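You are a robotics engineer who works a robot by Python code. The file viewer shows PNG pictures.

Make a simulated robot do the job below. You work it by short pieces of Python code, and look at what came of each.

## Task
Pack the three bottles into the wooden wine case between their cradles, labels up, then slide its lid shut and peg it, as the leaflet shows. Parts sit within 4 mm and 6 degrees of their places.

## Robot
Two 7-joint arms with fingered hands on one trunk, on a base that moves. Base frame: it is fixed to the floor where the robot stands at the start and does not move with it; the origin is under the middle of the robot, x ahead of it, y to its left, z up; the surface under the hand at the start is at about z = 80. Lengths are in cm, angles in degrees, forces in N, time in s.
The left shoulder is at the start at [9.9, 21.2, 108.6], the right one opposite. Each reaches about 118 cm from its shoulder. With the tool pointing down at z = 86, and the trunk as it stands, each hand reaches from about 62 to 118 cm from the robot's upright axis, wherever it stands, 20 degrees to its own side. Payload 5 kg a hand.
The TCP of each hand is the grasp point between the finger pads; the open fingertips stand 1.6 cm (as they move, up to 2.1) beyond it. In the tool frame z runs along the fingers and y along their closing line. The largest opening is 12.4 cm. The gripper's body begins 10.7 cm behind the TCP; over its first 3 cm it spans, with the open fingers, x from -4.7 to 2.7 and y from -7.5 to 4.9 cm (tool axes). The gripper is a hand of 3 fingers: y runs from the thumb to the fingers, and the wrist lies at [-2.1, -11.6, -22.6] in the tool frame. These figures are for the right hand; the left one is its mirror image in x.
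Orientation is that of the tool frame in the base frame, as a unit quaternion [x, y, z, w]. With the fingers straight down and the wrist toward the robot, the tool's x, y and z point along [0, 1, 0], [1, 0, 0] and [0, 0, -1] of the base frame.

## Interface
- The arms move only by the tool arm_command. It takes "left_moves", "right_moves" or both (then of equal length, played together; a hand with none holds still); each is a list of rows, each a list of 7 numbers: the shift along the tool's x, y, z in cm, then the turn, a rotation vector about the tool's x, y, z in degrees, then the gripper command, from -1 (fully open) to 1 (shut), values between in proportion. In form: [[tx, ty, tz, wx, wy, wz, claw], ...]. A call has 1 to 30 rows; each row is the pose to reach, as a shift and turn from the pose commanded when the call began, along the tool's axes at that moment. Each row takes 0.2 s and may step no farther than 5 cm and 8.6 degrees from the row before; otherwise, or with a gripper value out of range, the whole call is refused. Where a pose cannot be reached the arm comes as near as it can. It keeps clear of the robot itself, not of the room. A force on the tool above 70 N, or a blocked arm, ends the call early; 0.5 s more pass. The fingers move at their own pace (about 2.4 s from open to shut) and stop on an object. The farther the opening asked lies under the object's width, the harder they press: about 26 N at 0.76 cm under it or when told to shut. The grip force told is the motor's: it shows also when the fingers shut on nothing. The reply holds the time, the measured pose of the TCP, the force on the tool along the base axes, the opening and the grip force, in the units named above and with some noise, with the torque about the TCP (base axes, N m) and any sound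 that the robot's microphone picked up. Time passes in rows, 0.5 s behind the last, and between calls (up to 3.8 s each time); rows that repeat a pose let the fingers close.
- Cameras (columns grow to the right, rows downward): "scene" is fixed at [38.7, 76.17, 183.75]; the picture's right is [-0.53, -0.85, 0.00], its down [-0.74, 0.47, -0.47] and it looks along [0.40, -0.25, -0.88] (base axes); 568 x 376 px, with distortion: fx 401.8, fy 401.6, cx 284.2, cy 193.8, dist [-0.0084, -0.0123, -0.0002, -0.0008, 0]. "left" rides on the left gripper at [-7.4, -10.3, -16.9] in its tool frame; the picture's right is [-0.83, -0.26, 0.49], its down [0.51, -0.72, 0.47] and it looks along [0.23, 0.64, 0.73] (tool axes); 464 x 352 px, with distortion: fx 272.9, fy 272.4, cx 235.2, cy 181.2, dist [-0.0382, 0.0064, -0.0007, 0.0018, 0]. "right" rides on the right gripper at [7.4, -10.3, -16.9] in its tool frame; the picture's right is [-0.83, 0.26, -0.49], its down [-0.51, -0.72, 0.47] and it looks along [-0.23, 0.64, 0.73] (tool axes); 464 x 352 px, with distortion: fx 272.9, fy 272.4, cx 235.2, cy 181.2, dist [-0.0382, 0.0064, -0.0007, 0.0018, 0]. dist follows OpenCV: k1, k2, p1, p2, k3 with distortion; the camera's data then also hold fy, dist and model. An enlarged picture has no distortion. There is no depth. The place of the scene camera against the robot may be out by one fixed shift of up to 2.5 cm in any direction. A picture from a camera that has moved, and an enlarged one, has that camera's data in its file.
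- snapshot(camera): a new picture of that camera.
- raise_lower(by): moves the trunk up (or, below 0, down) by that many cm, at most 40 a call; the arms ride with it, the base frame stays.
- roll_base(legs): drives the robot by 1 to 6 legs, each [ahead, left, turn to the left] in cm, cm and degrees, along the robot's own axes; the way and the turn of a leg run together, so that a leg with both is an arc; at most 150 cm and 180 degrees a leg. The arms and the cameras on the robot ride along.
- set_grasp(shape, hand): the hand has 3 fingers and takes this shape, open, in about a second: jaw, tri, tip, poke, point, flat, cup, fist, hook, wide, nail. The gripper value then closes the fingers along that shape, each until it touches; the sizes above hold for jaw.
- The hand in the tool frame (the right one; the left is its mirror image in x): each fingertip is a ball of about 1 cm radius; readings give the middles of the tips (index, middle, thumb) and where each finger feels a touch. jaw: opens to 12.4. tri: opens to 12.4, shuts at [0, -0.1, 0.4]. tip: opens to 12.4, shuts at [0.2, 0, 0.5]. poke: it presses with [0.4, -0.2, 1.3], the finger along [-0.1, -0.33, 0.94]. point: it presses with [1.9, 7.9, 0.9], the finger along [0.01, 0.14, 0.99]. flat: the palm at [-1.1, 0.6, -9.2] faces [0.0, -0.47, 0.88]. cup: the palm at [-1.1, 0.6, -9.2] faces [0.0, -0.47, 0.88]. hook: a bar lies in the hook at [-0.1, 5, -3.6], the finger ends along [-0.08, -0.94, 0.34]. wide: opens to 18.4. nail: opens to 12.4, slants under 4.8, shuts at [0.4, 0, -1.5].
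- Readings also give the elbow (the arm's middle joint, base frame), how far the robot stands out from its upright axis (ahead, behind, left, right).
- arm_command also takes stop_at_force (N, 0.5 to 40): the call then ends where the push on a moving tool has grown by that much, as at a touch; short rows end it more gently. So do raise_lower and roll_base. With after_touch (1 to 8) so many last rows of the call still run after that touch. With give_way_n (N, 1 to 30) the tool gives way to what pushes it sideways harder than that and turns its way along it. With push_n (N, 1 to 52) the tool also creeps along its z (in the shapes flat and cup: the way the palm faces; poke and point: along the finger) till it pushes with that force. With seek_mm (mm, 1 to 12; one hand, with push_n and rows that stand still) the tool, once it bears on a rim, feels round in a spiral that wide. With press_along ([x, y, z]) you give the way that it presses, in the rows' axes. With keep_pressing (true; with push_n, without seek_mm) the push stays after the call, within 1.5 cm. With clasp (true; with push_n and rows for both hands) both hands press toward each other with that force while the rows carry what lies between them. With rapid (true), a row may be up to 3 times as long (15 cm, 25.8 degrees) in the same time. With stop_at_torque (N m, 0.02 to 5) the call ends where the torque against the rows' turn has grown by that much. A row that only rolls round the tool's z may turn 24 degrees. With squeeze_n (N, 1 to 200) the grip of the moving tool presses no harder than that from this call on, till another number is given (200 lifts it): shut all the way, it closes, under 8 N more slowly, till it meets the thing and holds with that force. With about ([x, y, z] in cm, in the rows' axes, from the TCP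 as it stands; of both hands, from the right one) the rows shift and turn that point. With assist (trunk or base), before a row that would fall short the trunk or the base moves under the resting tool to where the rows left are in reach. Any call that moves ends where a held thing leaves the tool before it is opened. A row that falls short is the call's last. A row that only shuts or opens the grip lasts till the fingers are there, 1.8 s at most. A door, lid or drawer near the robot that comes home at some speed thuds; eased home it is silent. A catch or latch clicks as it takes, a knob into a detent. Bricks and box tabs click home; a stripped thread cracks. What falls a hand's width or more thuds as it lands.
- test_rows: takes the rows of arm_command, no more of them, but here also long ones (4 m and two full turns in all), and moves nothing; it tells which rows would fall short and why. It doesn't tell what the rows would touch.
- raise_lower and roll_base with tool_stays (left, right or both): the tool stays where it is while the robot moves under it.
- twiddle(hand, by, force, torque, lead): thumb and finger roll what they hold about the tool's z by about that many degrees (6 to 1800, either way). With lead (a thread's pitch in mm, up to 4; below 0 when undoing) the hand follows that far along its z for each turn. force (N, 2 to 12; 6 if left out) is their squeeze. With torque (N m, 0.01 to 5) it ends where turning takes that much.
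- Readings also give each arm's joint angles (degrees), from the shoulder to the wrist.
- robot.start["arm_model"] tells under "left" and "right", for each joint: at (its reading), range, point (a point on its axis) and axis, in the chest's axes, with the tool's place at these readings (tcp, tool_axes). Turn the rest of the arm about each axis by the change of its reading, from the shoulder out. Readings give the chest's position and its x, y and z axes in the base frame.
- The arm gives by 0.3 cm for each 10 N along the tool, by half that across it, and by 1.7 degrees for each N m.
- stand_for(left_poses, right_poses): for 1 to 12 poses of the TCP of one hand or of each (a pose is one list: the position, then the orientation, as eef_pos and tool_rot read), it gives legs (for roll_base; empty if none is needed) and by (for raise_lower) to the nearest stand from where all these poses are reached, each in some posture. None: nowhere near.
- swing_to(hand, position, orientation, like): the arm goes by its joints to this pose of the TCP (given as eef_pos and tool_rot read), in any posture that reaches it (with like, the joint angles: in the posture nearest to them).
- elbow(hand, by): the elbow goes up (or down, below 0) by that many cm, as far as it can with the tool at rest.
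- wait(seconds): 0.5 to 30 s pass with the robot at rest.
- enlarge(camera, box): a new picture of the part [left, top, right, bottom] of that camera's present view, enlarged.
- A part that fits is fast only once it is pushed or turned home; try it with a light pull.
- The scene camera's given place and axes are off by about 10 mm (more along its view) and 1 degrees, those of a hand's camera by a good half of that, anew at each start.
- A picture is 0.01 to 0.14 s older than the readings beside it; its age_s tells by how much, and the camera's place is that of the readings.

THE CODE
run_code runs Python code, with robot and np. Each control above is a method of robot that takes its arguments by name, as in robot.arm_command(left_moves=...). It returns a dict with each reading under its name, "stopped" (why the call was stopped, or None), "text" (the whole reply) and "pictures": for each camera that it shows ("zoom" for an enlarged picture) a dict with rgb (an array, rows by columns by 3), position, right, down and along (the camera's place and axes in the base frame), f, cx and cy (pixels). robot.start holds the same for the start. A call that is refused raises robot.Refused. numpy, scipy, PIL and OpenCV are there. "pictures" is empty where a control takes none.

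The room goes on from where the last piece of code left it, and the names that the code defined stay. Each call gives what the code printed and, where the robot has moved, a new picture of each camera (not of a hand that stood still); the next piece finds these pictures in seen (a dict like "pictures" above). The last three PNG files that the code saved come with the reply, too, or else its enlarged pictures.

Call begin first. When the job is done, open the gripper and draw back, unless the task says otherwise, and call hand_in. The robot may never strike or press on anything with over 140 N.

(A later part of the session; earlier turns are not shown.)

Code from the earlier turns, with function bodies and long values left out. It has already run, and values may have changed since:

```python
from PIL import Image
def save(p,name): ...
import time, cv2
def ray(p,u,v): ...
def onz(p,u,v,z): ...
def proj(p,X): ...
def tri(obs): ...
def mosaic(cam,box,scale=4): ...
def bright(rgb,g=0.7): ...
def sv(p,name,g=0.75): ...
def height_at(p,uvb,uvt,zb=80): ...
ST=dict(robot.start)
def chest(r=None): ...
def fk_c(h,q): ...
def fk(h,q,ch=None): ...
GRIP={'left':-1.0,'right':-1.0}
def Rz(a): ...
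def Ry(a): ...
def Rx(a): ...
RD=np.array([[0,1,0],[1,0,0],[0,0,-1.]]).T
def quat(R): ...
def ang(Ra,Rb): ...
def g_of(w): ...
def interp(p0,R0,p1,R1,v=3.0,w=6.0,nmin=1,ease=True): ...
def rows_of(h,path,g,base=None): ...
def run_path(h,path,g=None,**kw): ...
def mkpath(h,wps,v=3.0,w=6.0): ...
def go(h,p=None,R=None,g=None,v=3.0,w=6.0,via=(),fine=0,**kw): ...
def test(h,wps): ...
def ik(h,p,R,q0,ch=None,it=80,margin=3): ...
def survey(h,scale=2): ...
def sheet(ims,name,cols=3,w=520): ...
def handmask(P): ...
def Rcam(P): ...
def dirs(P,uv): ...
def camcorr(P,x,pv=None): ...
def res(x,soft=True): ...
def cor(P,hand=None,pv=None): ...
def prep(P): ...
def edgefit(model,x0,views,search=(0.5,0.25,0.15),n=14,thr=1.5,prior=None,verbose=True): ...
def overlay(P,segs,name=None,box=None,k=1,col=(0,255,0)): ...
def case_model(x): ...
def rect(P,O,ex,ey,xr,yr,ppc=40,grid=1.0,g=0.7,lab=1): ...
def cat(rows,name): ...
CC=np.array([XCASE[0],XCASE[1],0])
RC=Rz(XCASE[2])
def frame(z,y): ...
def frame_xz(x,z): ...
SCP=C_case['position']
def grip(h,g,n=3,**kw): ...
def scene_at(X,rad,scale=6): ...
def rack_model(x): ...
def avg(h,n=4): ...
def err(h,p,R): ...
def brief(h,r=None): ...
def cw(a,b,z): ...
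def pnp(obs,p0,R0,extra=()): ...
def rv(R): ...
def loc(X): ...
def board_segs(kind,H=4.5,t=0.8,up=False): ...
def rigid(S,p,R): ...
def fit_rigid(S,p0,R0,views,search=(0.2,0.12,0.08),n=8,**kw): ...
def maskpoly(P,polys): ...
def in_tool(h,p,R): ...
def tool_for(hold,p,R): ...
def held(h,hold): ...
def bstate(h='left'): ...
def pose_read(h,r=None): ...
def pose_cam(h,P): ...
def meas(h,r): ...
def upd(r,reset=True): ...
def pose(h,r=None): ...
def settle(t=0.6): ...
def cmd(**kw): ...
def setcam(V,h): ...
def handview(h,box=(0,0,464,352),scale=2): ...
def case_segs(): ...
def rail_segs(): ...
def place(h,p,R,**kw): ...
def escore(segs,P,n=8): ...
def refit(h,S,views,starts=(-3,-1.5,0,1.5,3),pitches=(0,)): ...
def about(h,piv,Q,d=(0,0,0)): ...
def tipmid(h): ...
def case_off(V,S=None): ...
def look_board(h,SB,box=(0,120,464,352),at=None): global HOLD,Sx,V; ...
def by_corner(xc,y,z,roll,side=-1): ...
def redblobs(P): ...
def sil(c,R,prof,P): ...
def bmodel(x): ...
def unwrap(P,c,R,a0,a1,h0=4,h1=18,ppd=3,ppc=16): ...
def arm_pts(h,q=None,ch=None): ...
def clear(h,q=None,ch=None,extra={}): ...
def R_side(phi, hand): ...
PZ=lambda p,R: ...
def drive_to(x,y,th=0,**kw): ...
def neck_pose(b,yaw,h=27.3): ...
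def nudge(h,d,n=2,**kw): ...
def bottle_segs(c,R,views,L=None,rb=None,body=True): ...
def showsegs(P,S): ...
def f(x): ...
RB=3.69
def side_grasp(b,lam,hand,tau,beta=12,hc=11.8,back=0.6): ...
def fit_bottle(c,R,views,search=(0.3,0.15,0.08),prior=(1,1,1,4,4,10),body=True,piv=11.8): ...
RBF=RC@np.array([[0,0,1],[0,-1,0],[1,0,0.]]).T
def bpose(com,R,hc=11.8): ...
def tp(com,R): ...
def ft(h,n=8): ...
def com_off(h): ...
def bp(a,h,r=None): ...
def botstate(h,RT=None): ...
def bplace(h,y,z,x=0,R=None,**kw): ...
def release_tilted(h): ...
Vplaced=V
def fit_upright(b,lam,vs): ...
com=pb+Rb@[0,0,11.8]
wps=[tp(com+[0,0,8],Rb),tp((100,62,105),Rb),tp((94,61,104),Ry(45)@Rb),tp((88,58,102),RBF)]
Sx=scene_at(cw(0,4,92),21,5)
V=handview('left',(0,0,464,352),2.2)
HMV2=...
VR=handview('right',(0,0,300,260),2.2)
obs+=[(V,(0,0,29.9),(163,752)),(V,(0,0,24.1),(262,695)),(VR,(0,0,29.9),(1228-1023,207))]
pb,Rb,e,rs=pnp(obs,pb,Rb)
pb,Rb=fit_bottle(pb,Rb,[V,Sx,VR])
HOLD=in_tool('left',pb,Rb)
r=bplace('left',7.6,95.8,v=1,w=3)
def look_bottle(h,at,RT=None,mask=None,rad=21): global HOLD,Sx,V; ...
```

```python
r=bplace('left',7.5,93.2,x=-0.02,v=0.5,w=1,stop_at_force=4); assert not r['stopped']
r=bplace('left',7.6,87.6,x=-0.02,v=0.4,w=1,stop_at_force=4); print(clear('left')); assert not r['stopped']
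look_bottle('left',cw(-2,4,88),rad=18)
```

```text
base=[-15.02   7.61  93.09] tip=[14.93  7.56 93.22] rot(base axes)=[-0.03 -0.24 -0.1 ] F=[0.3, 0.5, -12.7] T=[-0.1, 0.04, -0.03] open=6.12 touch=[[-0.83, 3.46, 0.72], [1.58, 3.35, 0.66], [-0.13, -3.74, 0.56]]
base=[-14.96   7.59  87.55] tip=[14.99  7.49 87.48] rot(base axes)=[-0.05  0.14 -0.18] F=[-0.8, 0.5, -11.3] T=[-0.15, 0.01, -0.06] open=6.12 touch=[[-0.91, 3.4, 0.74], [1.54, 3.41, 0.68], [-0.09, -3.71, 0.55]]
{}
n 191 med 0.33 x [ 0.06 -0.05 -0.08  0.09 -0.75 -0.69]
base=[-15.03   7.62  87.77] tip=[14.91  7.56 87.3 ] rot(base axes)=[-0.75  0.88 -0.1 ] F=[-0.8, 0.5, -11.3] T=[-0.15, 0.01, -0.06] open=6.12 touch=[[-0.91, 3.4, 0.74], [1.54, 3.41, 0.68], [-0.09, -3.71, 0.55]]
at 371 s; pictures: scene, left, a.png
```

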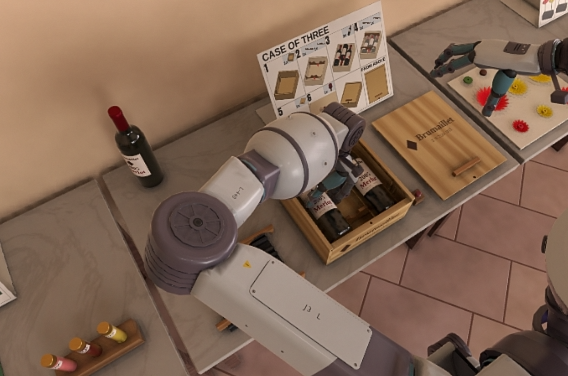

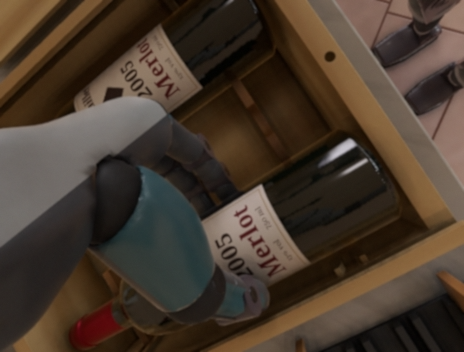

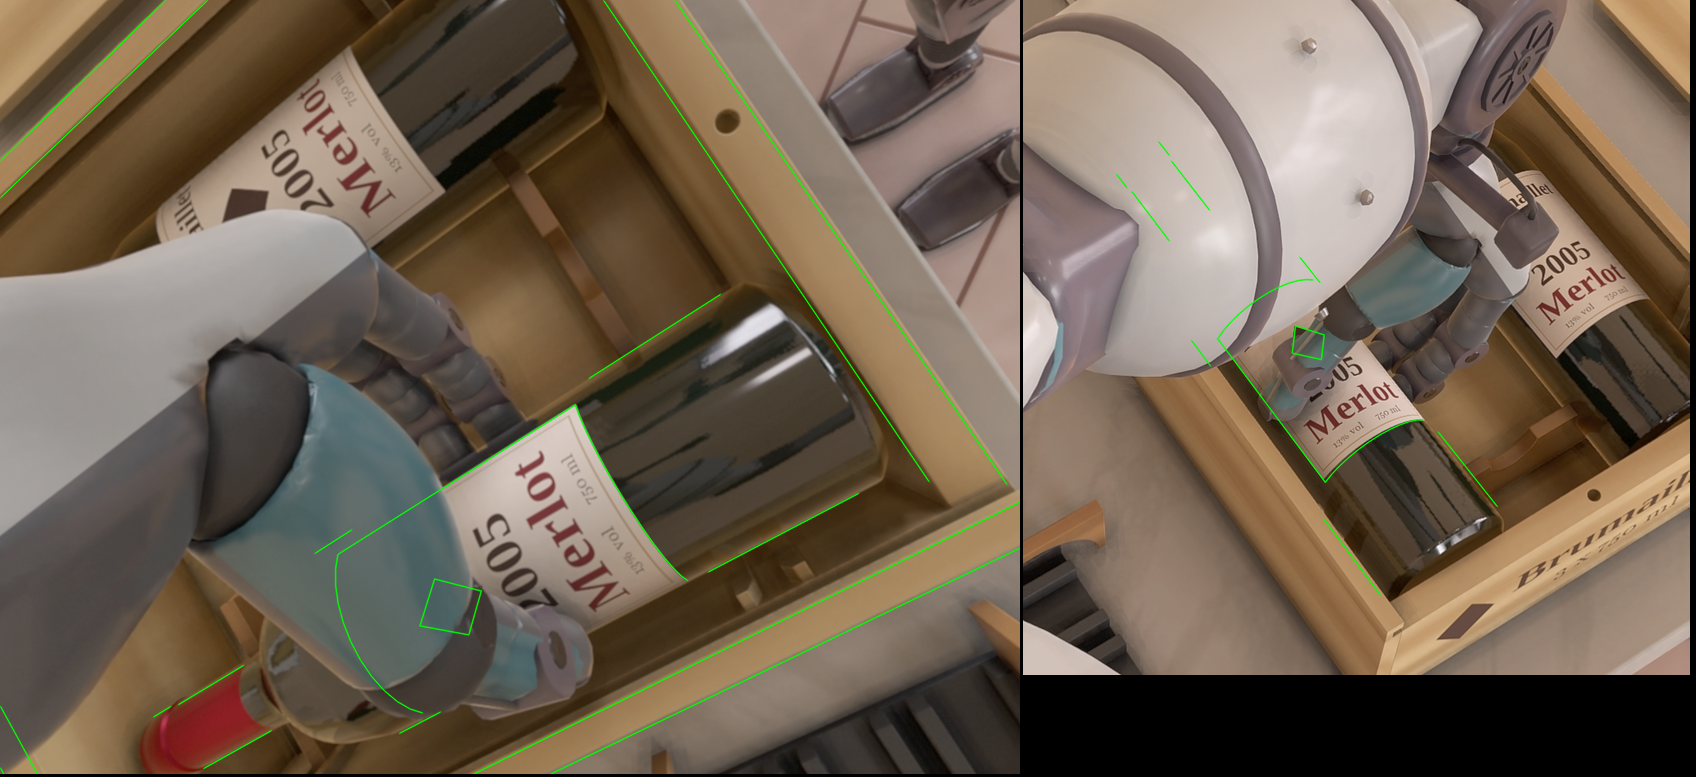

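```python
RT=Rx(-0.8)@RBF
r=bplace('left',7.9,86.2,x=-0.03,R=RT,v=0.25,w=0.5,stop_at_force=4)
r=bplace('left',7.97,85.25,x=-0.03,R=RT,v=0.15,w=0.5,stop_at_force=9)
for i in range(5):
    r=nudge('left',[0,0,-0.14]); print(botstate('left'))
    if r['left_mean force'][2]>-4: break
look_bottle('left',cw(-2,4,88),rad=18)
```

```text
base=[-15.     7.92  86.2 ] tip=[14.95  7.9  86.29] rot(base axes)=[ 0.05 -0.18 -0.04] F=[0.3, -0.5, -11.7] T=[-0.1, 0.02, 0.0] open=6.12 touch=[[-0.9, 3.45, 0.68], [1.62, 3.36, 0.68], [-0.06, -3.67, 0.61]]
base=[-14.99   7.95  85.28] tip=[14.96  7.9  85.36] rot(base axes)=[ 0.06 -0.15 -0.1 ] F=[-0.4, -1.3, -10.5] T=[-0.08, 0.05, -0.01] open=6.11 touch=[[-0.87, 3.36, 0.76], [1.56, 3.4, 0.75], [-0.16, -3.75, 0.65]]
base=[-14.99   7.9   85.28] tip=[14.96  7.84 85.37] rot(base axes)=[-0.71 -0.18 -0.11] F=[-0.59, -1.96, -4.97] T=[-0.07, 0.07, -0.02] open=6.11 touch=[[-0.9, 3.42, 0.7], [1.63, 3.34, 0.66], [-0.1, -3.71, 0.59]]
base=[-15.04   7.88  85.18] tip=[14.91  7.87 85.28] rot(base axes)=[-0.61 -0.2  -0.02] F=[0.43, 0.37, -0.95] T=[0.04, 0.04, -0.04] open=6.1 touch=[[-0.89, 3.44, 0.65], [1.52, 3.42, 0.7], [-0.21, -3.77, 0.54]]
n 185 med 0.23 x [ 0.11  0.    0.03 -0.32  0.26  0.11]
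base=[-15.     7.95  85.24] tip=[14.95  7.77 85.48] rot(base axes)=[-0.5  -0.46 -0.34] F=[0.43, 0.37, -0.95] T=[0.04, 0.04, -0.04] open=6.1 touch=[[-0.89, 3.44, 0.65], [1.52, 3.42, 0.7], [-0.21, -3.77, 0.54]]
at 377 s; pictures: scene, left, a.png
```

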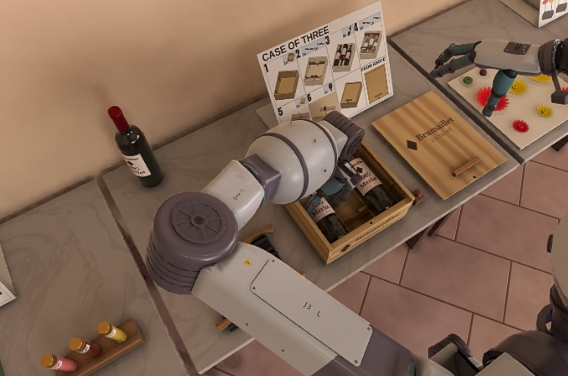

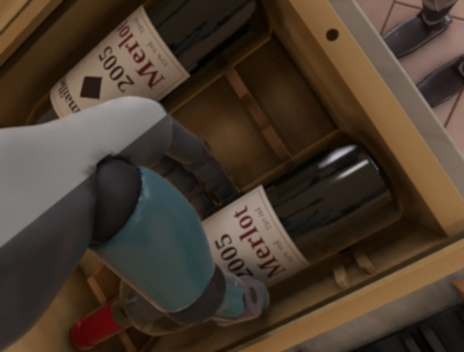

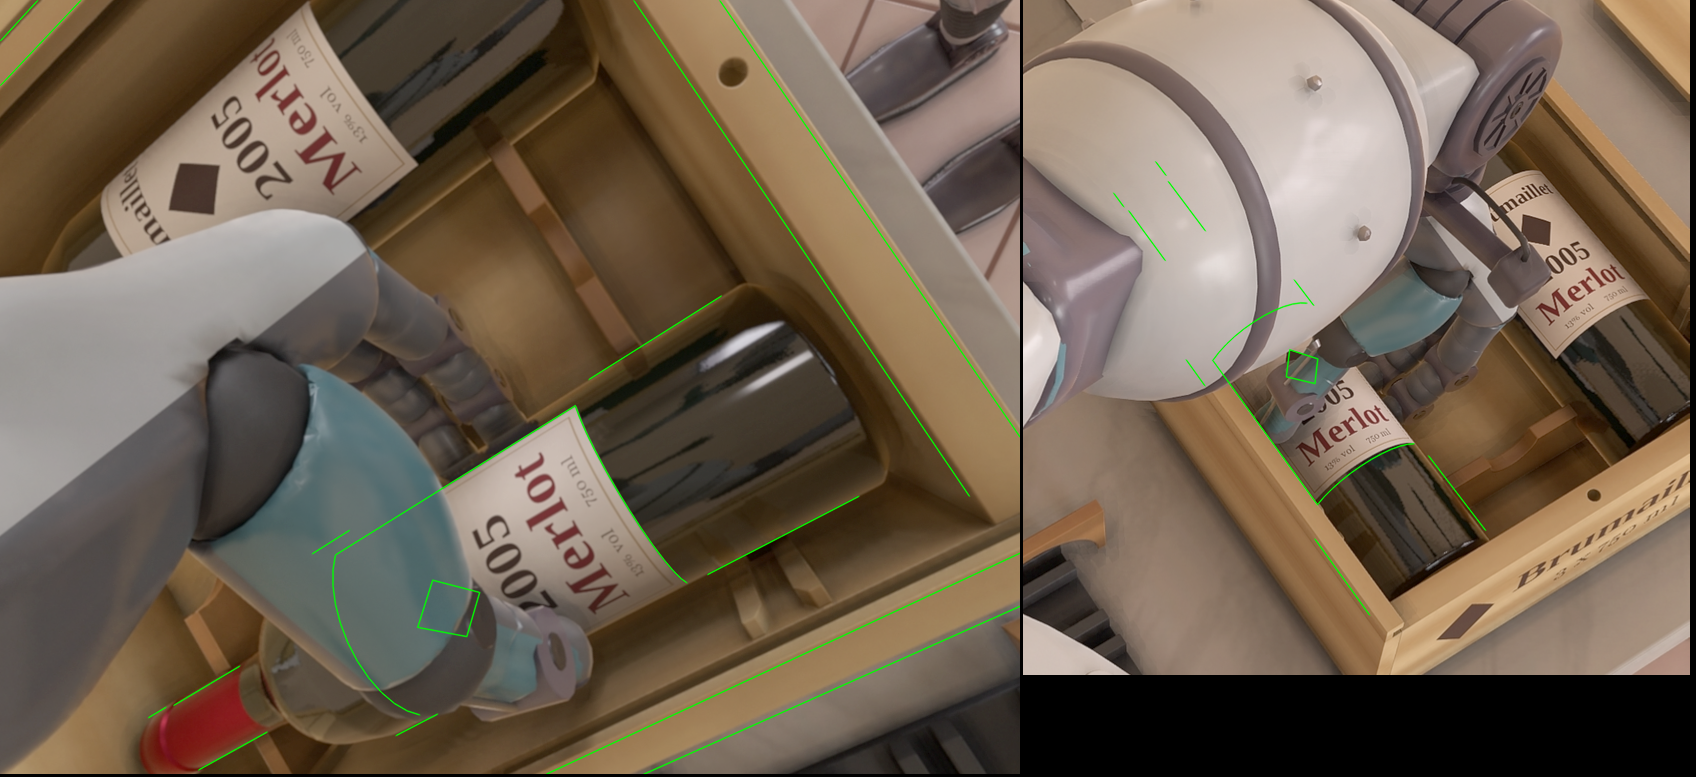

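```python
p,R=pose('left'); z=R[:,2]; y=R[:,1]
path=[(p+y*0.05,R)]*4+[(p+y*0.1-z*k,R) for k in(0.2,0.45,0.75,1.1,1.5,1.5)]
gs=[g_of(w) for w in(7.2,7.2,7.2,7.2,7.2,7.8,7.8,7.8,8.2,8.2)]
r=cmd(left_moves=rows_of('left',path,gs)); GRIP['left']=gs[-1]; print(brief('left'))
p,R=pose('left')
r=go('left',p-R[:,2]*0.8+[0,0,13],R,via=[(p-R[:,2]*0.5+[0,0,0.8],R),(p-R[:,2]*0.8+[0,0,4],R)],v=1.0,stop_at_force=5); print(brief('left')); assert not r['stopped']
Va=handview('left',(150,0,464,352),2.2)
r=go('left',(70,52,103),Rz(-10)@RD,v=2.5); print(brief('left'))
Vb=handview('left',(0,0,464,352),2.5)
r=go('left',(72,85,108),Rz(-10)@Ry(-15)@RD,v=2.5); print(brief('left'))
Sx=scene_at(cw(0,0,88),23,6)
dx=case_off(Vb); Vb['position']=Vb['position']-dx
XC2=edgefit(lambda x:rigid(case_segs(),CC+[x[0],x[1],0],RC@Rz(x[2])),np.zeros(3),[Sx],search=(0.4,0.2,0.1),n=30)
BF={}
for y in(8,-8):
    pb,Rb=fit_bottle(cw(-14.9,y,85.2),RBF,[Vb,Sx],search=(0.3,0.15,0.08),body=False,prior=(.3,.3,1,1,1,10)); BF[y]=(pb,Rb); print(y,'base',loc(pb),'tip',loc(pb+Rb@[0,0,29.95]),rv(Rb@RBF.T))
cat([[overlay(P,showsegs(P,bottle_segs(*BF[8],[P],body=False)+bottle_segs(*BF[-8],[P],body=False)),box=b) for P,b in((Vb,(500,0,1160,880)),(Sx,None))]],'a.png')
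```

```text
left p=[76.96 41.45 87.01] z=[-0.01  0.62 -0.79] y=[-0.01 -0.79 -0.62] F=[-0.5, 0.6, -0.1] T=[0.01, 0.0, 0.01] open=8.24 gf=0.2 q=[138.1, 29.3, -117.0, 109.4, 98.7, -69.1, -14.9] touch=None stop=None
left p=[ 77.    40.96 100.6 ] z=[-0.02  0.62 -0.79] y=[-0.01 -0.79 -0.62] F=[-0.8, 0.0, -0.8] T=[-0.01, 0.0, 0.0] open=8.24 gf=0.1 q=[147.1, 30.4, -110.7, 108.4, 109.4, -78.1, -18.0] touch=None stop=None
left p=[ 69.96  52.09 102.88] z=[ 0.01  0.   -1.  ] y=[ 0.98 -0.18  0.  ] F=[-0.5, 0.1, 0.3] T=[-0.01, 0.01, -0.01] open=8.24 gf=0.1 q=[150.1, 67.1, -107.4, 142.9, 68.8, -71.8, 70.0] touch=None stop=None
left p=[ 71.97  85.01 107.96] z=[ 0.25 -0.05 -0.97] y=[ 0.95 -0.16  0.26] F=[0.7, 0.3, -0.1] T=[-0.01, -0.02, -0.02] open=8.24 gf=0.0 q=[145.8, 105.4, -95.5, 125.7, 84.5, -57.1, 13.4] touch=None stop=None
n 220 med 0.24 x [-0.02 -0.03 -0.04]
n 239 med 0.27 x [-0.06  0.04 -0.14]
n 403 med 0.42 x [ 0.36  0.03 -0.24 -0.29 -1.65  2.68]
8 base [-15.14   8.02  85.91] tip [14.8   7.89 85.04] [ 2.67  1.67 -0.29]
n 387 med 0.26 x [ 0.39 -0.15 -0.14 -1.15 -1.73 -6.97]
-8 base [-15.04  -7.59  85.93] tip [14.89 -8.24 85.06] [-6.98  1.67 -1.15]
at 394 s; pictures: scene, left, a.png
```

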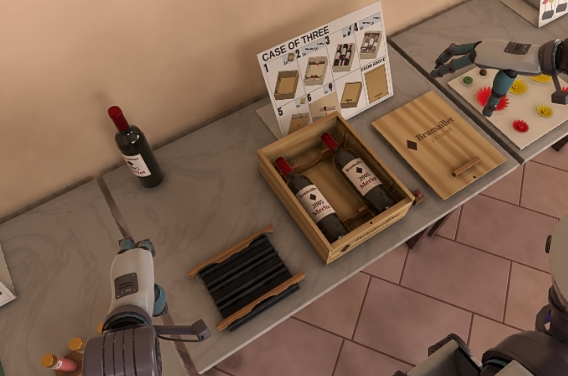

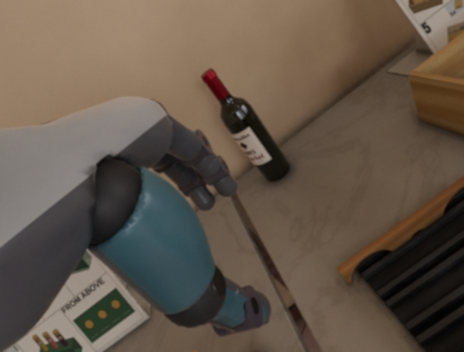

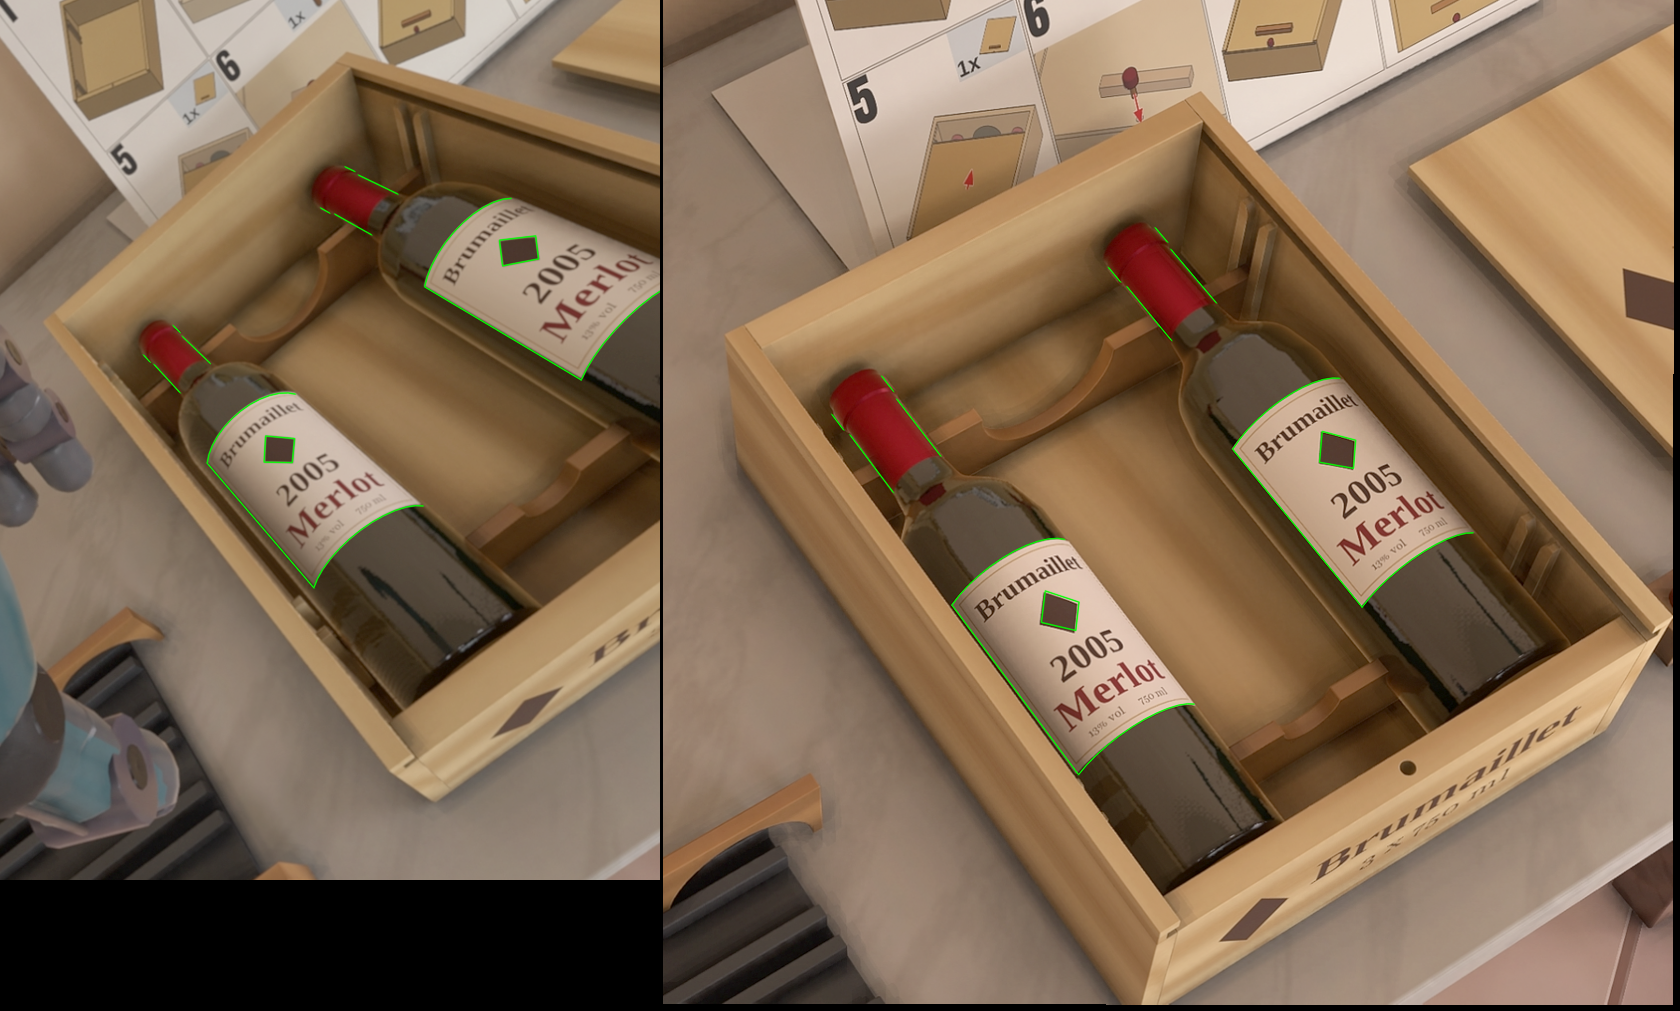

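```python
r=go('right',(80,14,103),Rz(45)@RD,v=2.5); print(brief('right'),clear('right'))
Vr=handview('right',(0,0,464,352),2.5); dx=case_off(Vr); Vr['position']=Vr['position']-dx
maskpoly(Va,[[(0,200),(60,260),(195,400),(140,470),(140,590),(270,650),(240,774),(0,774)]])
def fit_lying(y,views,RT=RBF,x0=0,z=None,roll=0):
    def ps(x): R=RC@Rx(x[3])@RC.T@RT; return cw(x[0],x[1],x[2])-R@[0,0,14.97],R
    x=edgefit(lambda x:bottle_segs(*ps(x),views,body=False),[x0,y,z or 85.25,roll],views,search=(0.3,0.15,0.08),n=6,thr=4,prior=[1,.3,.3 if z is None else .003,10]); return ps(x)
BF[8]=fit_lying(8,[Vb,Sx,Vr]); BF[-8]=fit_lying(-8,[Vb,Sx,Vr,Vplaced])
fit_lying(8,[Sx],z=85.25); fit_lying(-8,[Sx],z=85.25); fit_lying(8,[Vr],z=85.25); fit_lying(-8,[Vr],z=85.25)
cat([[overlay(Vr,showsegs(Vr,bottle_segs(*BF[8],[Vr],body=False)+bottle_segs(*BF[-8],[Vr],body=False))+rigid(case_segs(),CC,RC),box=(0,0,760,880)),np.vstack([rect(P,cw(0,y,85.25),RC[:,0],RC[:,1],(8,17),(3,-3),45) for P,y in((Vr,8),(Vr,-8),(Vplaced,-8))])]],'a.png')
```

```text
right p=[ 80.12  13.87 103.08] z=[ 0. -0. -1.] y=[ 0.71  0.71 -0.  ] F=[-0.4, 0.8, 0.7] T=[-0.01, 0.01, 0.02] open=12.36 gf=0.0 q=[94.6, 59.3, -45.2, 121.3, 82.0, -78.4, 10.4] touch=None stop=None {}
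n 201 med 0.26 x [-0.08 -0.02  0.01]
n 550 med 0.44 x [ 0.16  7.91 85.19  0.98]
n 599 med 0.54 x [ 0.31 -8.03 85.1  -5.59]
n 143 med 0.18 x [-0.03  7.94 85.25  1.41]
n 168 med 0.55 x [ 0.15 -8.11 85.25 -8.95]
n 180 med 0.22 x [ 0.25  8.19 85.    2.05]
n 141 med 0.47 x [  0.28  -8.26  85.25 -10.99]
at 397 s; pictures: scene, right, a.png
```

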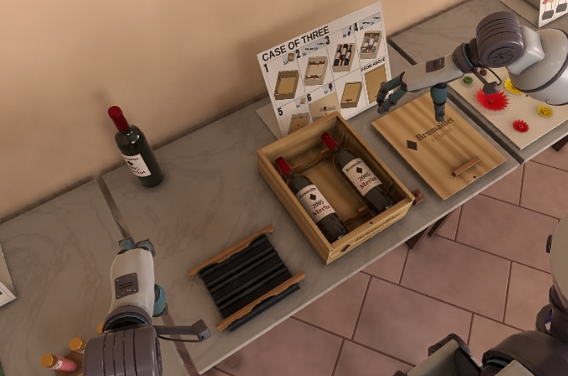

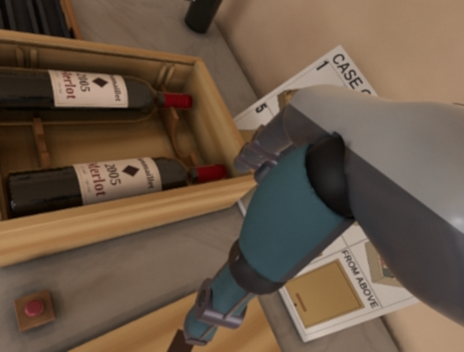

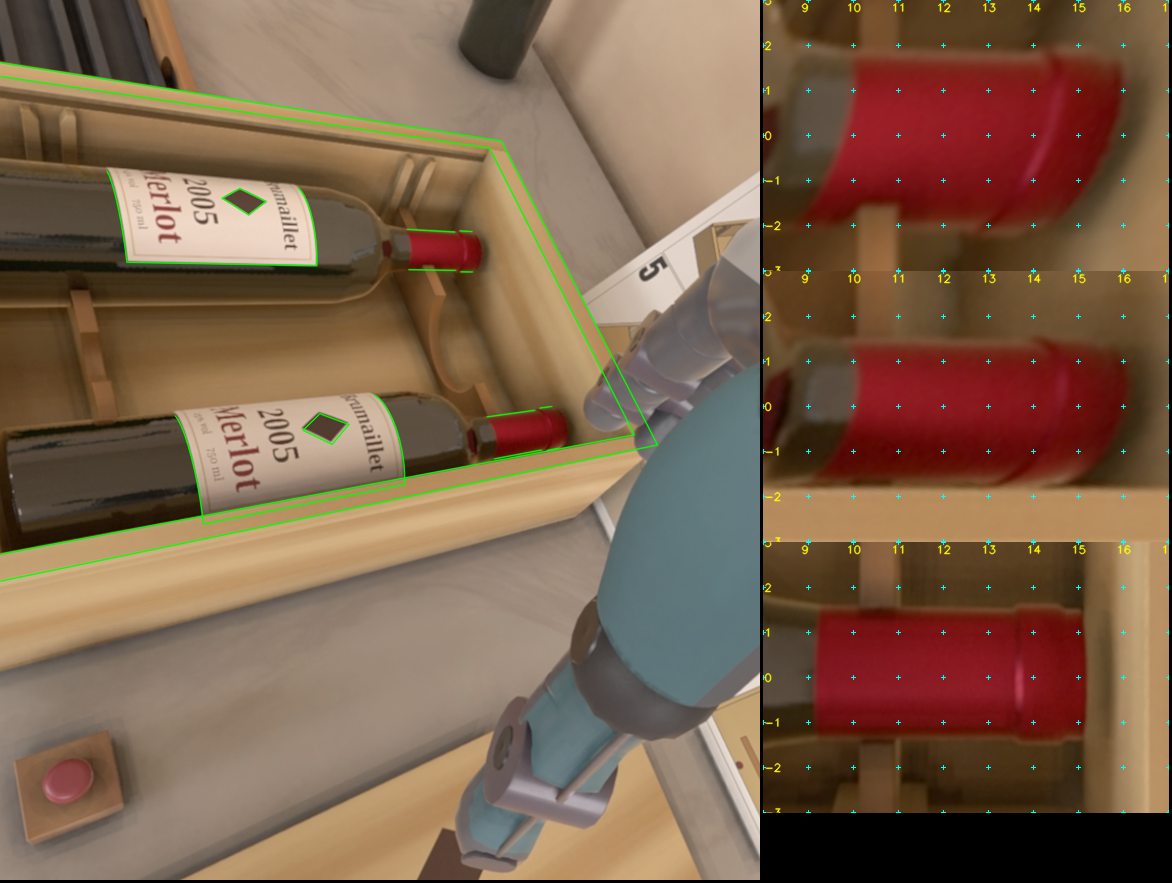

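```python
def roll_of(y,views,RT=RBF,x0=0.1,z=85.2,starts=(-12,-6,0,6),sy=.02):
    def ps(x): R=RC@Rx(x[3])@RC.T@RT; return cw(x[0],x[1],x[2])-R@[0,0,14.97],R
    best=None
    for r0 in starts:
        f=lambda x:bottle_segs(*ps(x),[],body=False)
        x=edgefit(f,[x0,y,z,r0],views,search=(0.3,0.15,0.08),n=6,thr=4,prior=[1,sy,sy,10],verbose=False)
        sc=sum(escore(showsegs(P,f(x)),P) for P in views)
        if best is None or sc>best[0]: best=(sc,x)
    return best[1]
for n,P in(('289s left',Vplaced),('364s right',VR),('377s left',V),('385s left',Va),('390 left',Vb),('394 scene',Sx),('397 right',Vr)):
    try: print(n,roll_of(-8,[P]))
    except Exception as e: print(n,e)
for n,P in(('390 left',Vb),('394 scene',Sx),('397 right',Vr)): print('left bottle',n,roll_of(8,[P]))
c,R=cw(0.2,-8,85.2)-RBF@[0,0,14.97],RBF
cat([[unwrap(P,c,R,-80,80) for P in(Vplaced,Sx,Vr)]],'a.png')
```

```text
289s left [ 0.28 -7.85 84.97 -4.96]
364s right [ 0.23 -7.93 84.98 -5.48]
377s left [ 0.09 -8.   85.09 -3.28]
385s left [ 0.11 -7.99 85.2  -5.67]
390 left [ 0.37 -8.12 85.04 -6.22]
394 scene [ 0.61 -8.47 84.15 -5.82]
397 right [ 0.36 -7.81 84.94 -9.68]
left bottle 390 left [ 0.2   7.88 85.12  2.56]
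left bottle 394 scene [ 0.54  7.53 84.01  0.77]
left bottle 397 right [ 0.25  8.18 85.    1.91]
at 397 s; pictures: a.png
```

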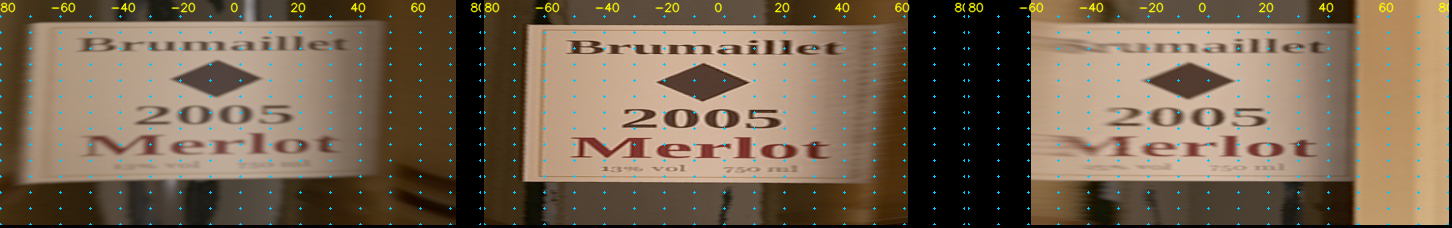

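```python
def R_tilt(tau,side):
    s_,c_=np.sin(np.radians(tau)),np.cos(np.radians(tau)); return RC@frame((0,side*s_,-c_),(0,-side*c_,-s_))
Rg=R_tilt(44,-1); ax=cw(-3.5,-8,85.2); pg=ax-Rg[:,2]*1.8
print(test('right',[(pg-Rg[:,2]*1.5+[0,0,14],Rg),(pg,Rg)]))
r=go('right',pg-Rg[:,2]*1.5+[0,0,12],Rg,g=g_of(7.9),v=2.0); print(brief('right'),clear('right'))
r=go('right',pg-Rg[:,2]*1.5+[0,0,4],Rg,v=1.0,stop_at_force=4); assert not r['stopped']
r=go('right',pg,Rg,via=[(pg-Rg[:,2]*1.3+[0,0,0.4],Rg)],v=0.4,stop_at_force=4); print(brief('right'),clear('right'),err('right',pg,Rg))
V=handview('right',(0,0,464,352),2); Sx=scene_at(cw(-2,-6,88),15,6)
cat([[bright(V['rgb']),bright(Sx['rgb'])]],'a.png')
```

```text
every row is in reach
right fingertips at the last pose, as now bent (base frame): [[76.3, 33.6, 81.2], [78.8, 33.6, 81.0], [77.4, 23.5, 91.3]]
right p=[77.35 29.84 99.62] z=[ 0.01 -0.69 -0.72] y=[-0.01  0.72 -0.69] F=[0.0, 0.8, 0.0] T=[0.01, -0.03, 0.02] open=8.08 gf=0.0 q=[124.5, 26.4, -86.5, 105.5, 92.6, -100.8, -11.3] touch=None stop=None {}
right p=[77.55 28.6  86.51] z=[ 0.   -0.7  -0.72] y=[-0.01  0.72 -0.7 ] F=[-0.5, -0.4, -0.2] T=[0.02, -0.01, 0.0] open=8.08 gf=0.1 q=[115.8, 27.5, -92.5, 105.5, 82.7, -93.6, -12.2] touch=None stop=None {'case': (9.0, 'wrist')} dp=[-0.01  0.02  0.02] dr=[-0.19  0.09 -0.  ]
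at 408 s; pictures: scene, right, a.png
```

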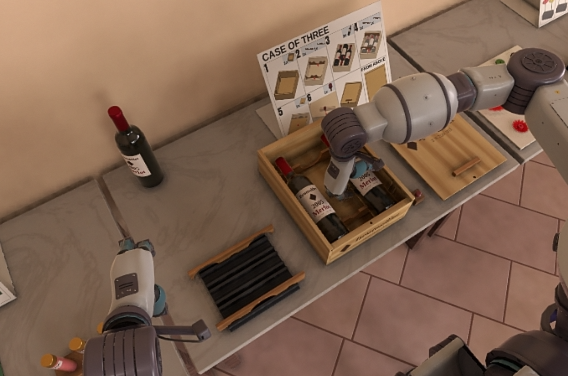

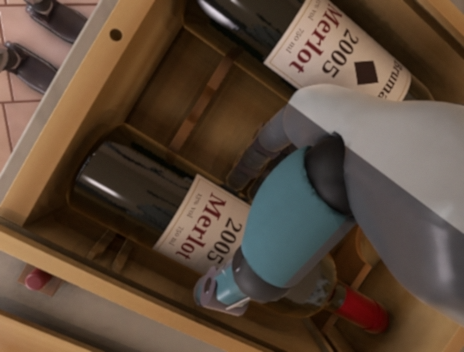

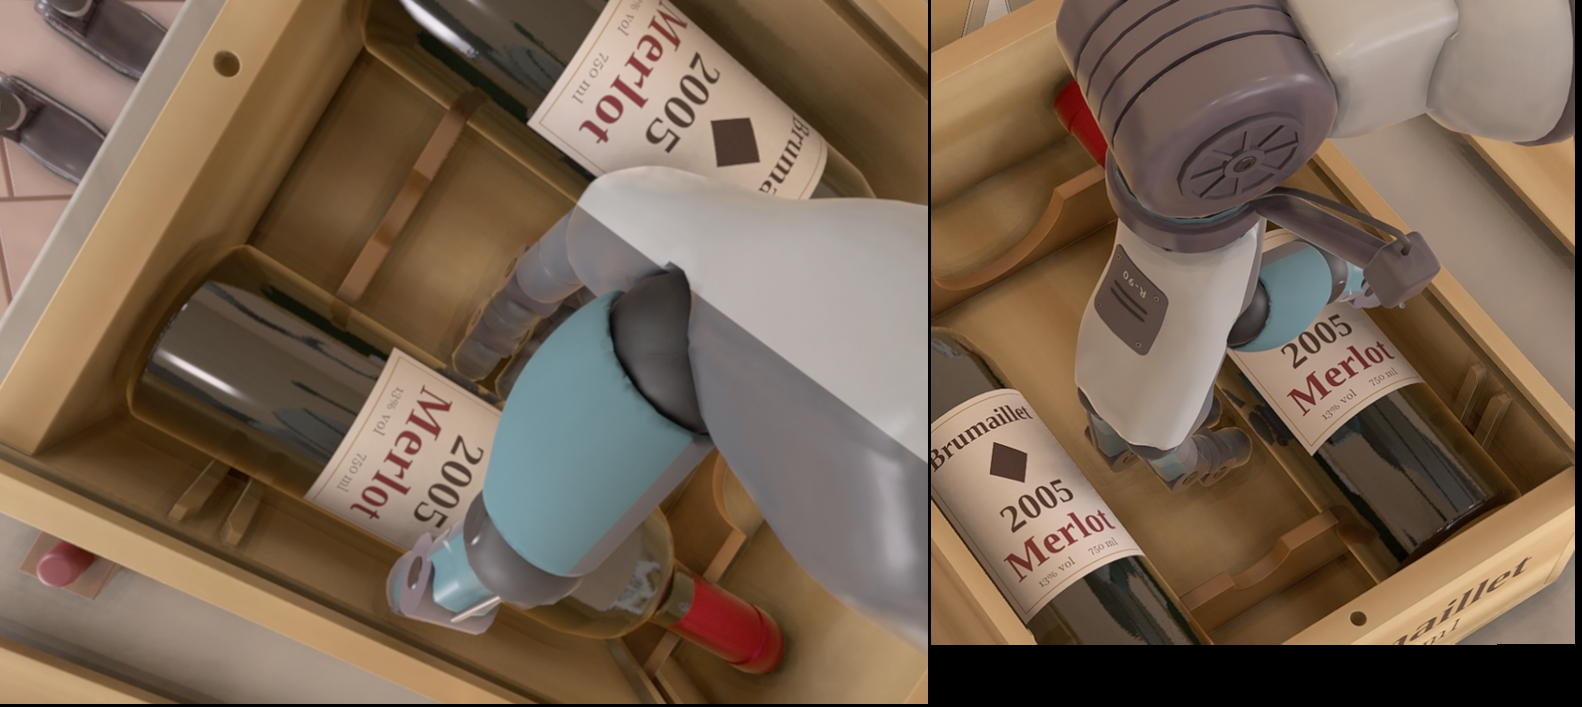

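```python
HMR=np.array([(450,345),(580,180),(650,160),(928,200),(928,660),(700,450),(585,580),(490,640),(385,610),(400,550),(470,510),(500,400)])
def roll_now(h='right',y=-8):
    global V,Sx
    V=handview(h,(0,0,464,352),2); maskpoly(V,[HMR])
    dx=edgefit(lambda x: rigid(case_segs(),CC+x[:3],RC),np.zeros(3),[V],search=(0.25,0.12,0.08),n=40,prior=[.1,.1,.1],verbose=False)
    Sx=scene_at(cw(-2,-6,88),15,6)
    def fit(views,r0):
        f=lambda x:bottle_segs(cw(x[0],y,85.2)-RC@Rx(x[1])@RC.T@RBF@[0,0,14.97],RC@Rx(x[1])@RC.T@RBF,[],body=False)
        x=edgefit(f,[0.1,r0],views,search=(0.3,0.15,0.08),n=6,thr=4,prior=[1,10],verbose=False); return sum(escore(showsegs(P,f(x)),P) for P in views),x
    print('x, roll:',[max((fit([P],r0) for r0 in(-9,-4,1,6)),key=lambda t:t[0])[1] for P in(V,Sx)],'cam off',dx)
roll_now()
r=grip('right',1.0,4,squeeze_n=15); print(brief('right'))
p,R=about('right',ax,RC@Rx(7)@RC.T,(-0.08,0,0.03)); r=go('right',p,R,v=0.2,w=1.2); print(brief('right'))
roll_now()
```

```text
x, roll: [array([ 0.3 , -9.27]), array([ 0.23, -6.4 ])] cam off [ 0.04  0.06 -0.08]
right p=[77.54 28.6  86.51] z=[ 0.   -0.7  -0.72] y=[-0.01  0.72 -0.7 ] F=[0.14, 0.29, -0.21] T=[-0.01, 0.0, -0.02] open=5.84 gf=14.7 q=[115.8, 27.5, -92.5, 105.6, 82.6, -93.6, -12.1] touch=[[0.9, 3.35, 0.63], [-1.51, 3.23, 0.64], [0.11, -3.1, 0.77]] stop=None
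right p=[77.45 28.39 86.71] z=[ 0.  -0.6 -0.8] y=[-0.01  0.8  -0.6 ] F=[0.5, 1.8, 0.0] T=[-0.08, -0.03, -0.02] open=5.81 gf=15.2 q=[114.2, 31.4, -89.5, 107.8, 83.6, -89.0, -14.0] touch=[[0.91, 3.38, 0.59], [-1.6, 3.28, 0.61], [-0.03, -3.1, 0.7]] stop=None
x, roll: [array([0.24, 2.42]), array([0.16, 3.09])] cam off [ 0.04  0.05 -0.05]
at 412 s; pictures: scene, right, 1025_zoom.png, 1026_zoom.png, 1027_zoom.png
```

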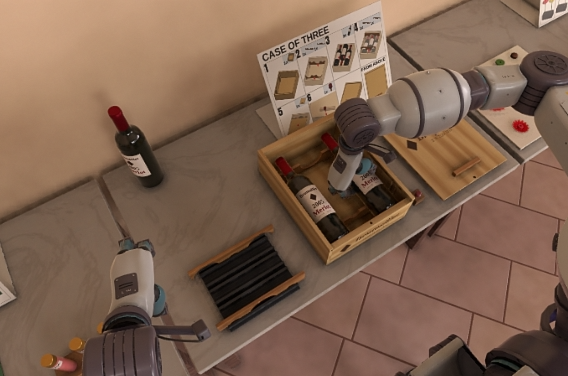

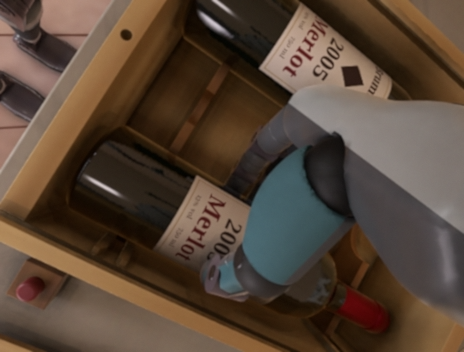

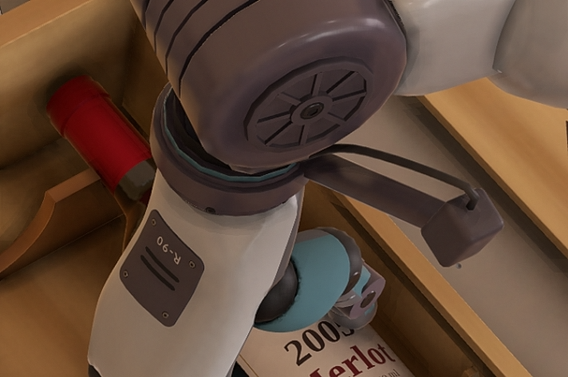

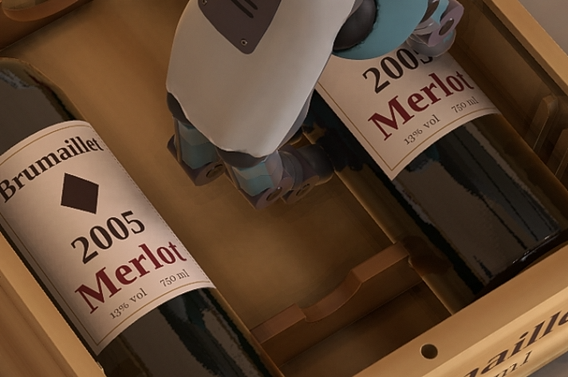

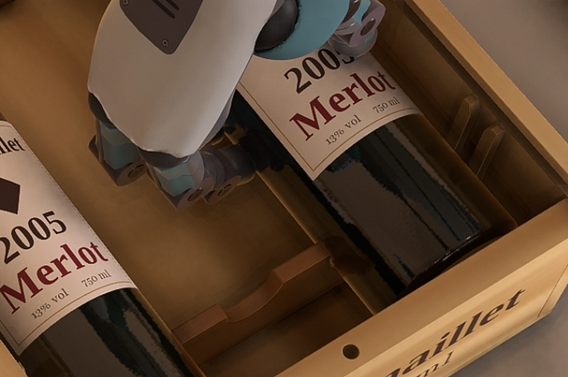

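```python
def tiny(): Image.new('RGB',(8,8)).save('a.png')
r=nudge('right',[-0.13,0,0.05]); print(brief('right'))
p,R=pose('right'); z=R[:,2]; y=R[:,1]
path=[(p,R)]*4+[(p+y*0.05-z*k,R) for k in(0.2,0.45,0.75,1.0,1.0)]
gs=[g_of(w) for w in(7.2,7.2,7.2,7.2,7.2,7.7,7.7,7.7,7.7)]
r=cmd(right_moves=rows_of('right',path,gs)); GRIP['right']=gs[-1]; print(brief('right'))
roll_now(); tiny()
```

```text
right p=[77.36 28.38 86.74] z=[ 0.  -0.6 -0.8] y=[-0.01  0.8  -0.6 ] F=[1.78, 0.29, 0.15] T=[-0.04, -0.05, -0.06] open=5.78 gf=15.2 q=[114.1, 31.4, -89.4, 107.8, 83.6, -89.0, -14.0] touch=[[0.76, 3.23, 0.53], [-1.6, 3.33, 0.59], [0.01, -3.05, 0.7]] stop=None
right p=[77.41 29.04 87.49] z=[ 0.  -0.6 -0.8] y=[-0.01  0.8  -0.6 ] F=[-1.1, 0.6, -0.1] T=[0.0, -0.04, 0.0] open=7.6 gf=0.0 q=[114.5, 30.7, -88.9, 107.6, 84.1, -89.5, -13.6] touch=None stop=None
x, roll: [array([0.25, 2.96]), array([0.15, 3.06])] cam off [ 0.06  0.03 -0.  ]
at 416 s; pictures: scene, right, a.png
```

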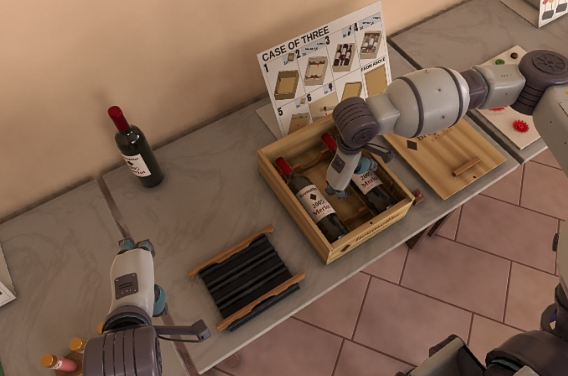

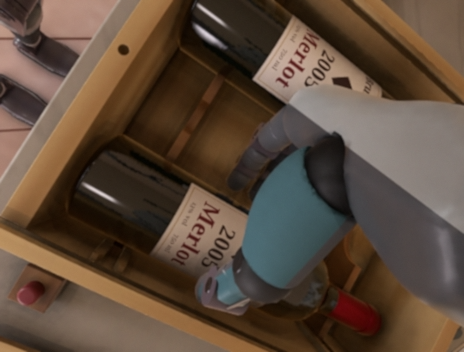

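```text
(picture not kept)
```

```python
Rg=R_tilt(39,-1); pg=ax-Rg[:,2]*1.8
r=go('right',pg,Rg,v=0.3,w=1,stop_at_force=4); print(err('right',pg,Rg))
r=grip('right',1.0,4,squeeze_n=15); roll_now()
p,R=about('right',ax,RC@Rx(-3)@RC.T,(-0.2,0,0.1)); r=go('right',p,R,v=0.1,w=0.6); print(brief('right'))
roll_now(); tiny()
```

```text
dp=[-0.04 -0.01 -0.07] dr=[ 0.1   0.08 -0.1 ]
x, roll: [array([0.14, 4.21]), array([0.14, 4.07])] cam off [-0.04  0.03 -0.1 ]
right p=[77.36 28.57 86.52] z=[ 0.01 -0.67 -0.75] y=[-0.01  0.75 -0.67] F=[2.3, 2.7, 0.1] T=[0.13, -0.01, -0.03] open=5.59 gf=15.1 q=[115.9, 29.0, -91.8, 106.9, 83.1, -91.7, -12.5] touch=[[0.76, 3.24, 0.68], [-1.55, 3.19, 0.7], [-0.04, -3.15, 0.72]] stop=None
x, roll: [array([0.04, 1.11]), array([0.02, 2.07])] cam off [-0.03  0.06 -0.11]
at 421 s; pictures: scene, right, a.png
```

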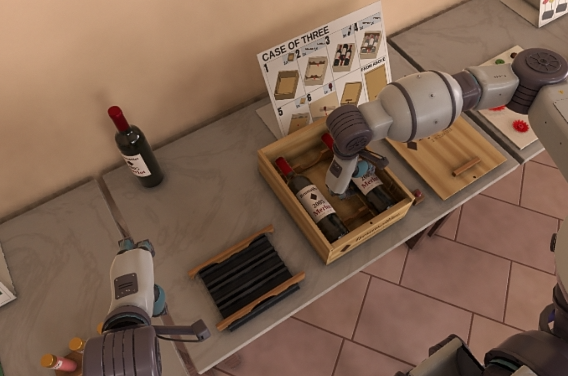

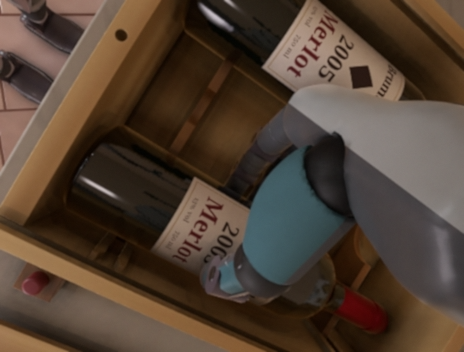

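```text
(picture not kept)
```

```python
p,R=about('right',ax,RC@Rx(-1.3)@RC.T,(0.06,0,-0.02)); r=go('right',p,R,v=0.1,w=0.6)
p,R=pose('right'); z=R[:,2]; y=R[:,1]
path=[(p,R)]*4+[(p+y*0.05-z*k,R) for k in(0.2,0.45,0.75,1.0,1.2)]
gs=[g_of(w) for w in(7.2,7.2,7.2,7.2,7.2,7.8,7.8,7.8,7.8)]
r=cmd(right_moves=rows_of('right',path,gs)); GRIP['right']=gs[-1]; print(brief('right'))
roll_now()
p,R=pose('right')
r=go('right',p-R[:,2]*0.4+[0,0,14],R,via=[(p-R[:,2]*0.4+[0,0,1.5],R)],v=1.0,stop_at_force=5); print(brief('right')); assert not r['stopped']
pT=np.array([82,18,116.]); Rp=frame_xz(-(pT+[-4,-2,0]-SCP),(0.85,0.5,0))
print(Rp,'wrist',pT+Rp@[-2.1,-11.6,-22.6]); print(test('right',[((80,20,112),R),(pT,Rp)])); tiny()
```

```text
right p=[77.33 29.42 87.37] z=[ 0.   -0.69 -0.73] y=[-0.01  0.73 -0.69] F=[-0.5, 0.3, 0.3] T=[0.0, 0.03, 0.01] open=7.92 gf=0.1 q=[116.6, 27.3, -91.7, 106.0, 83.7, -93.7, -11.6] touch=None stop=None
x, roll: [array([ 0.08, -9.25]), array([ 0.  , -3.31])] cam off [ 0.11 -0.02 -0.  ]
right p=[ 77.33  29.75 101.81] z=[ 0.01 -0.69 -0.73] y=[-0.01  0.73 -0.69] F=[0.4, -0.3, 0.7] T=[-0.02, 0.02, -0.01] open=7.92 gf=0.1 q=[125.9, 26.6, -85.3, 105.3, 94.5, -101.5, -11.6] touch=None stop=None
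[[-0.39  0.34  0.85]
 [ 0.62 -0.58  0.52]
 [ 0.68  0.73  0.02]] wrist [ 59.58  11.65 105.66]
every row is in reach
right fingertips at the last pose, as now bent (base frame): [[83.7, 15.9, 120.1], [84.6, 14.5, 118.5], [80.6, 21.0, 112.2]]
at 431 s; pictures: scene, right, a.png
```

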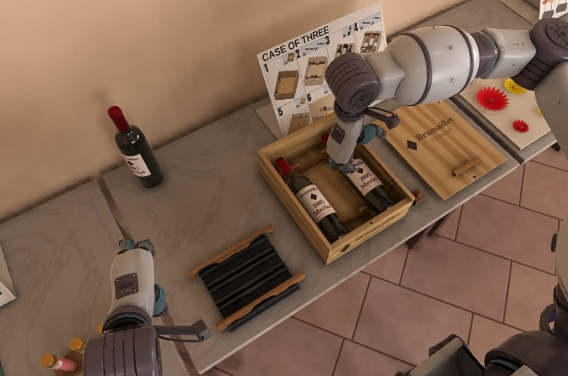

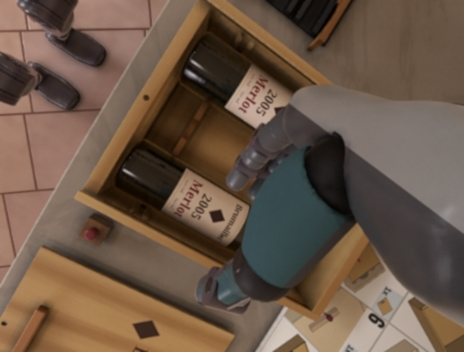

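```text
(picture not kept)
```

```python
def diamond(P,y,RT=RBF,x0=0.05,z=85.2):
    c=cw(x0,y,z)-RT@[0,0,14.97]
    a=np.arange(-32,32.01,0.25); h=np.arange(11.3,14.35,0.02); A,H=np.meshgrid(np.radians(a),h)
    X=c+RB*(np.stack([np.cos(A),np.sin(A),0*A],-1)@RT.T)+H[...,None]*RT[:,2]
    uv=proj(P,X.reshape(-1,3)).reshape(*A.shape,2).astype(np.float32); g=cv2.remap(P['rgb'],uv[...,0],uv[...,1],cv2.INTER_LINEAR)[...,1].astype(float)
    m=(g<(np.percentile(g,5)+np.percentile(g,70))/2).astype(np.uint8); n,l,st,ce=cv2.connectedComponentsWithStats(m); k=1+st[1:,4].argmax()
    return round(a[0]+ce[k,0]*.25,2),round(h[0]+ce[k,1]*.02-12.92,2),int(st[k,4])
V=handview('right',(0,0,464,352),2.5); dx=case_off(V); V['position']=V['position']-dx
Sx=scene_at(cw(-2,0,88),18,6)
print('right bottle',[diamond(P,-8) for P in(V,Sx,Vplaced,Vr)],'left',[diamond(P,8) for P in(Sx,Vr,Vb)])
c,R=cw(0.05,-8,85.2)-RBF@[0,0,14.97],RBF
cat([[unwrap(P,c,R,-80,80) for P in(V,Sx)]],'a.png')
```

```text
n 195 med 0.48 x [-0.02  0.07 -0.05]
right bottle [(np.float64(-3.77), np.float64(-0.04), 7267), (np.float64(-3.85), np.float64(-0.22), 6583), (np.float64(-7.91), np.float64(0.34), 7084), (np.float64(-6.5), np.float64(0.2), 7126)] left [(np.float64(7.14), np.float64(-0.02), 7674), (np.float64(2.87), np.float64(0.11), 7097), (np.float64(3.92), np.float64(0.08), 7350)]
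at 431 s; pictures: a.png
```

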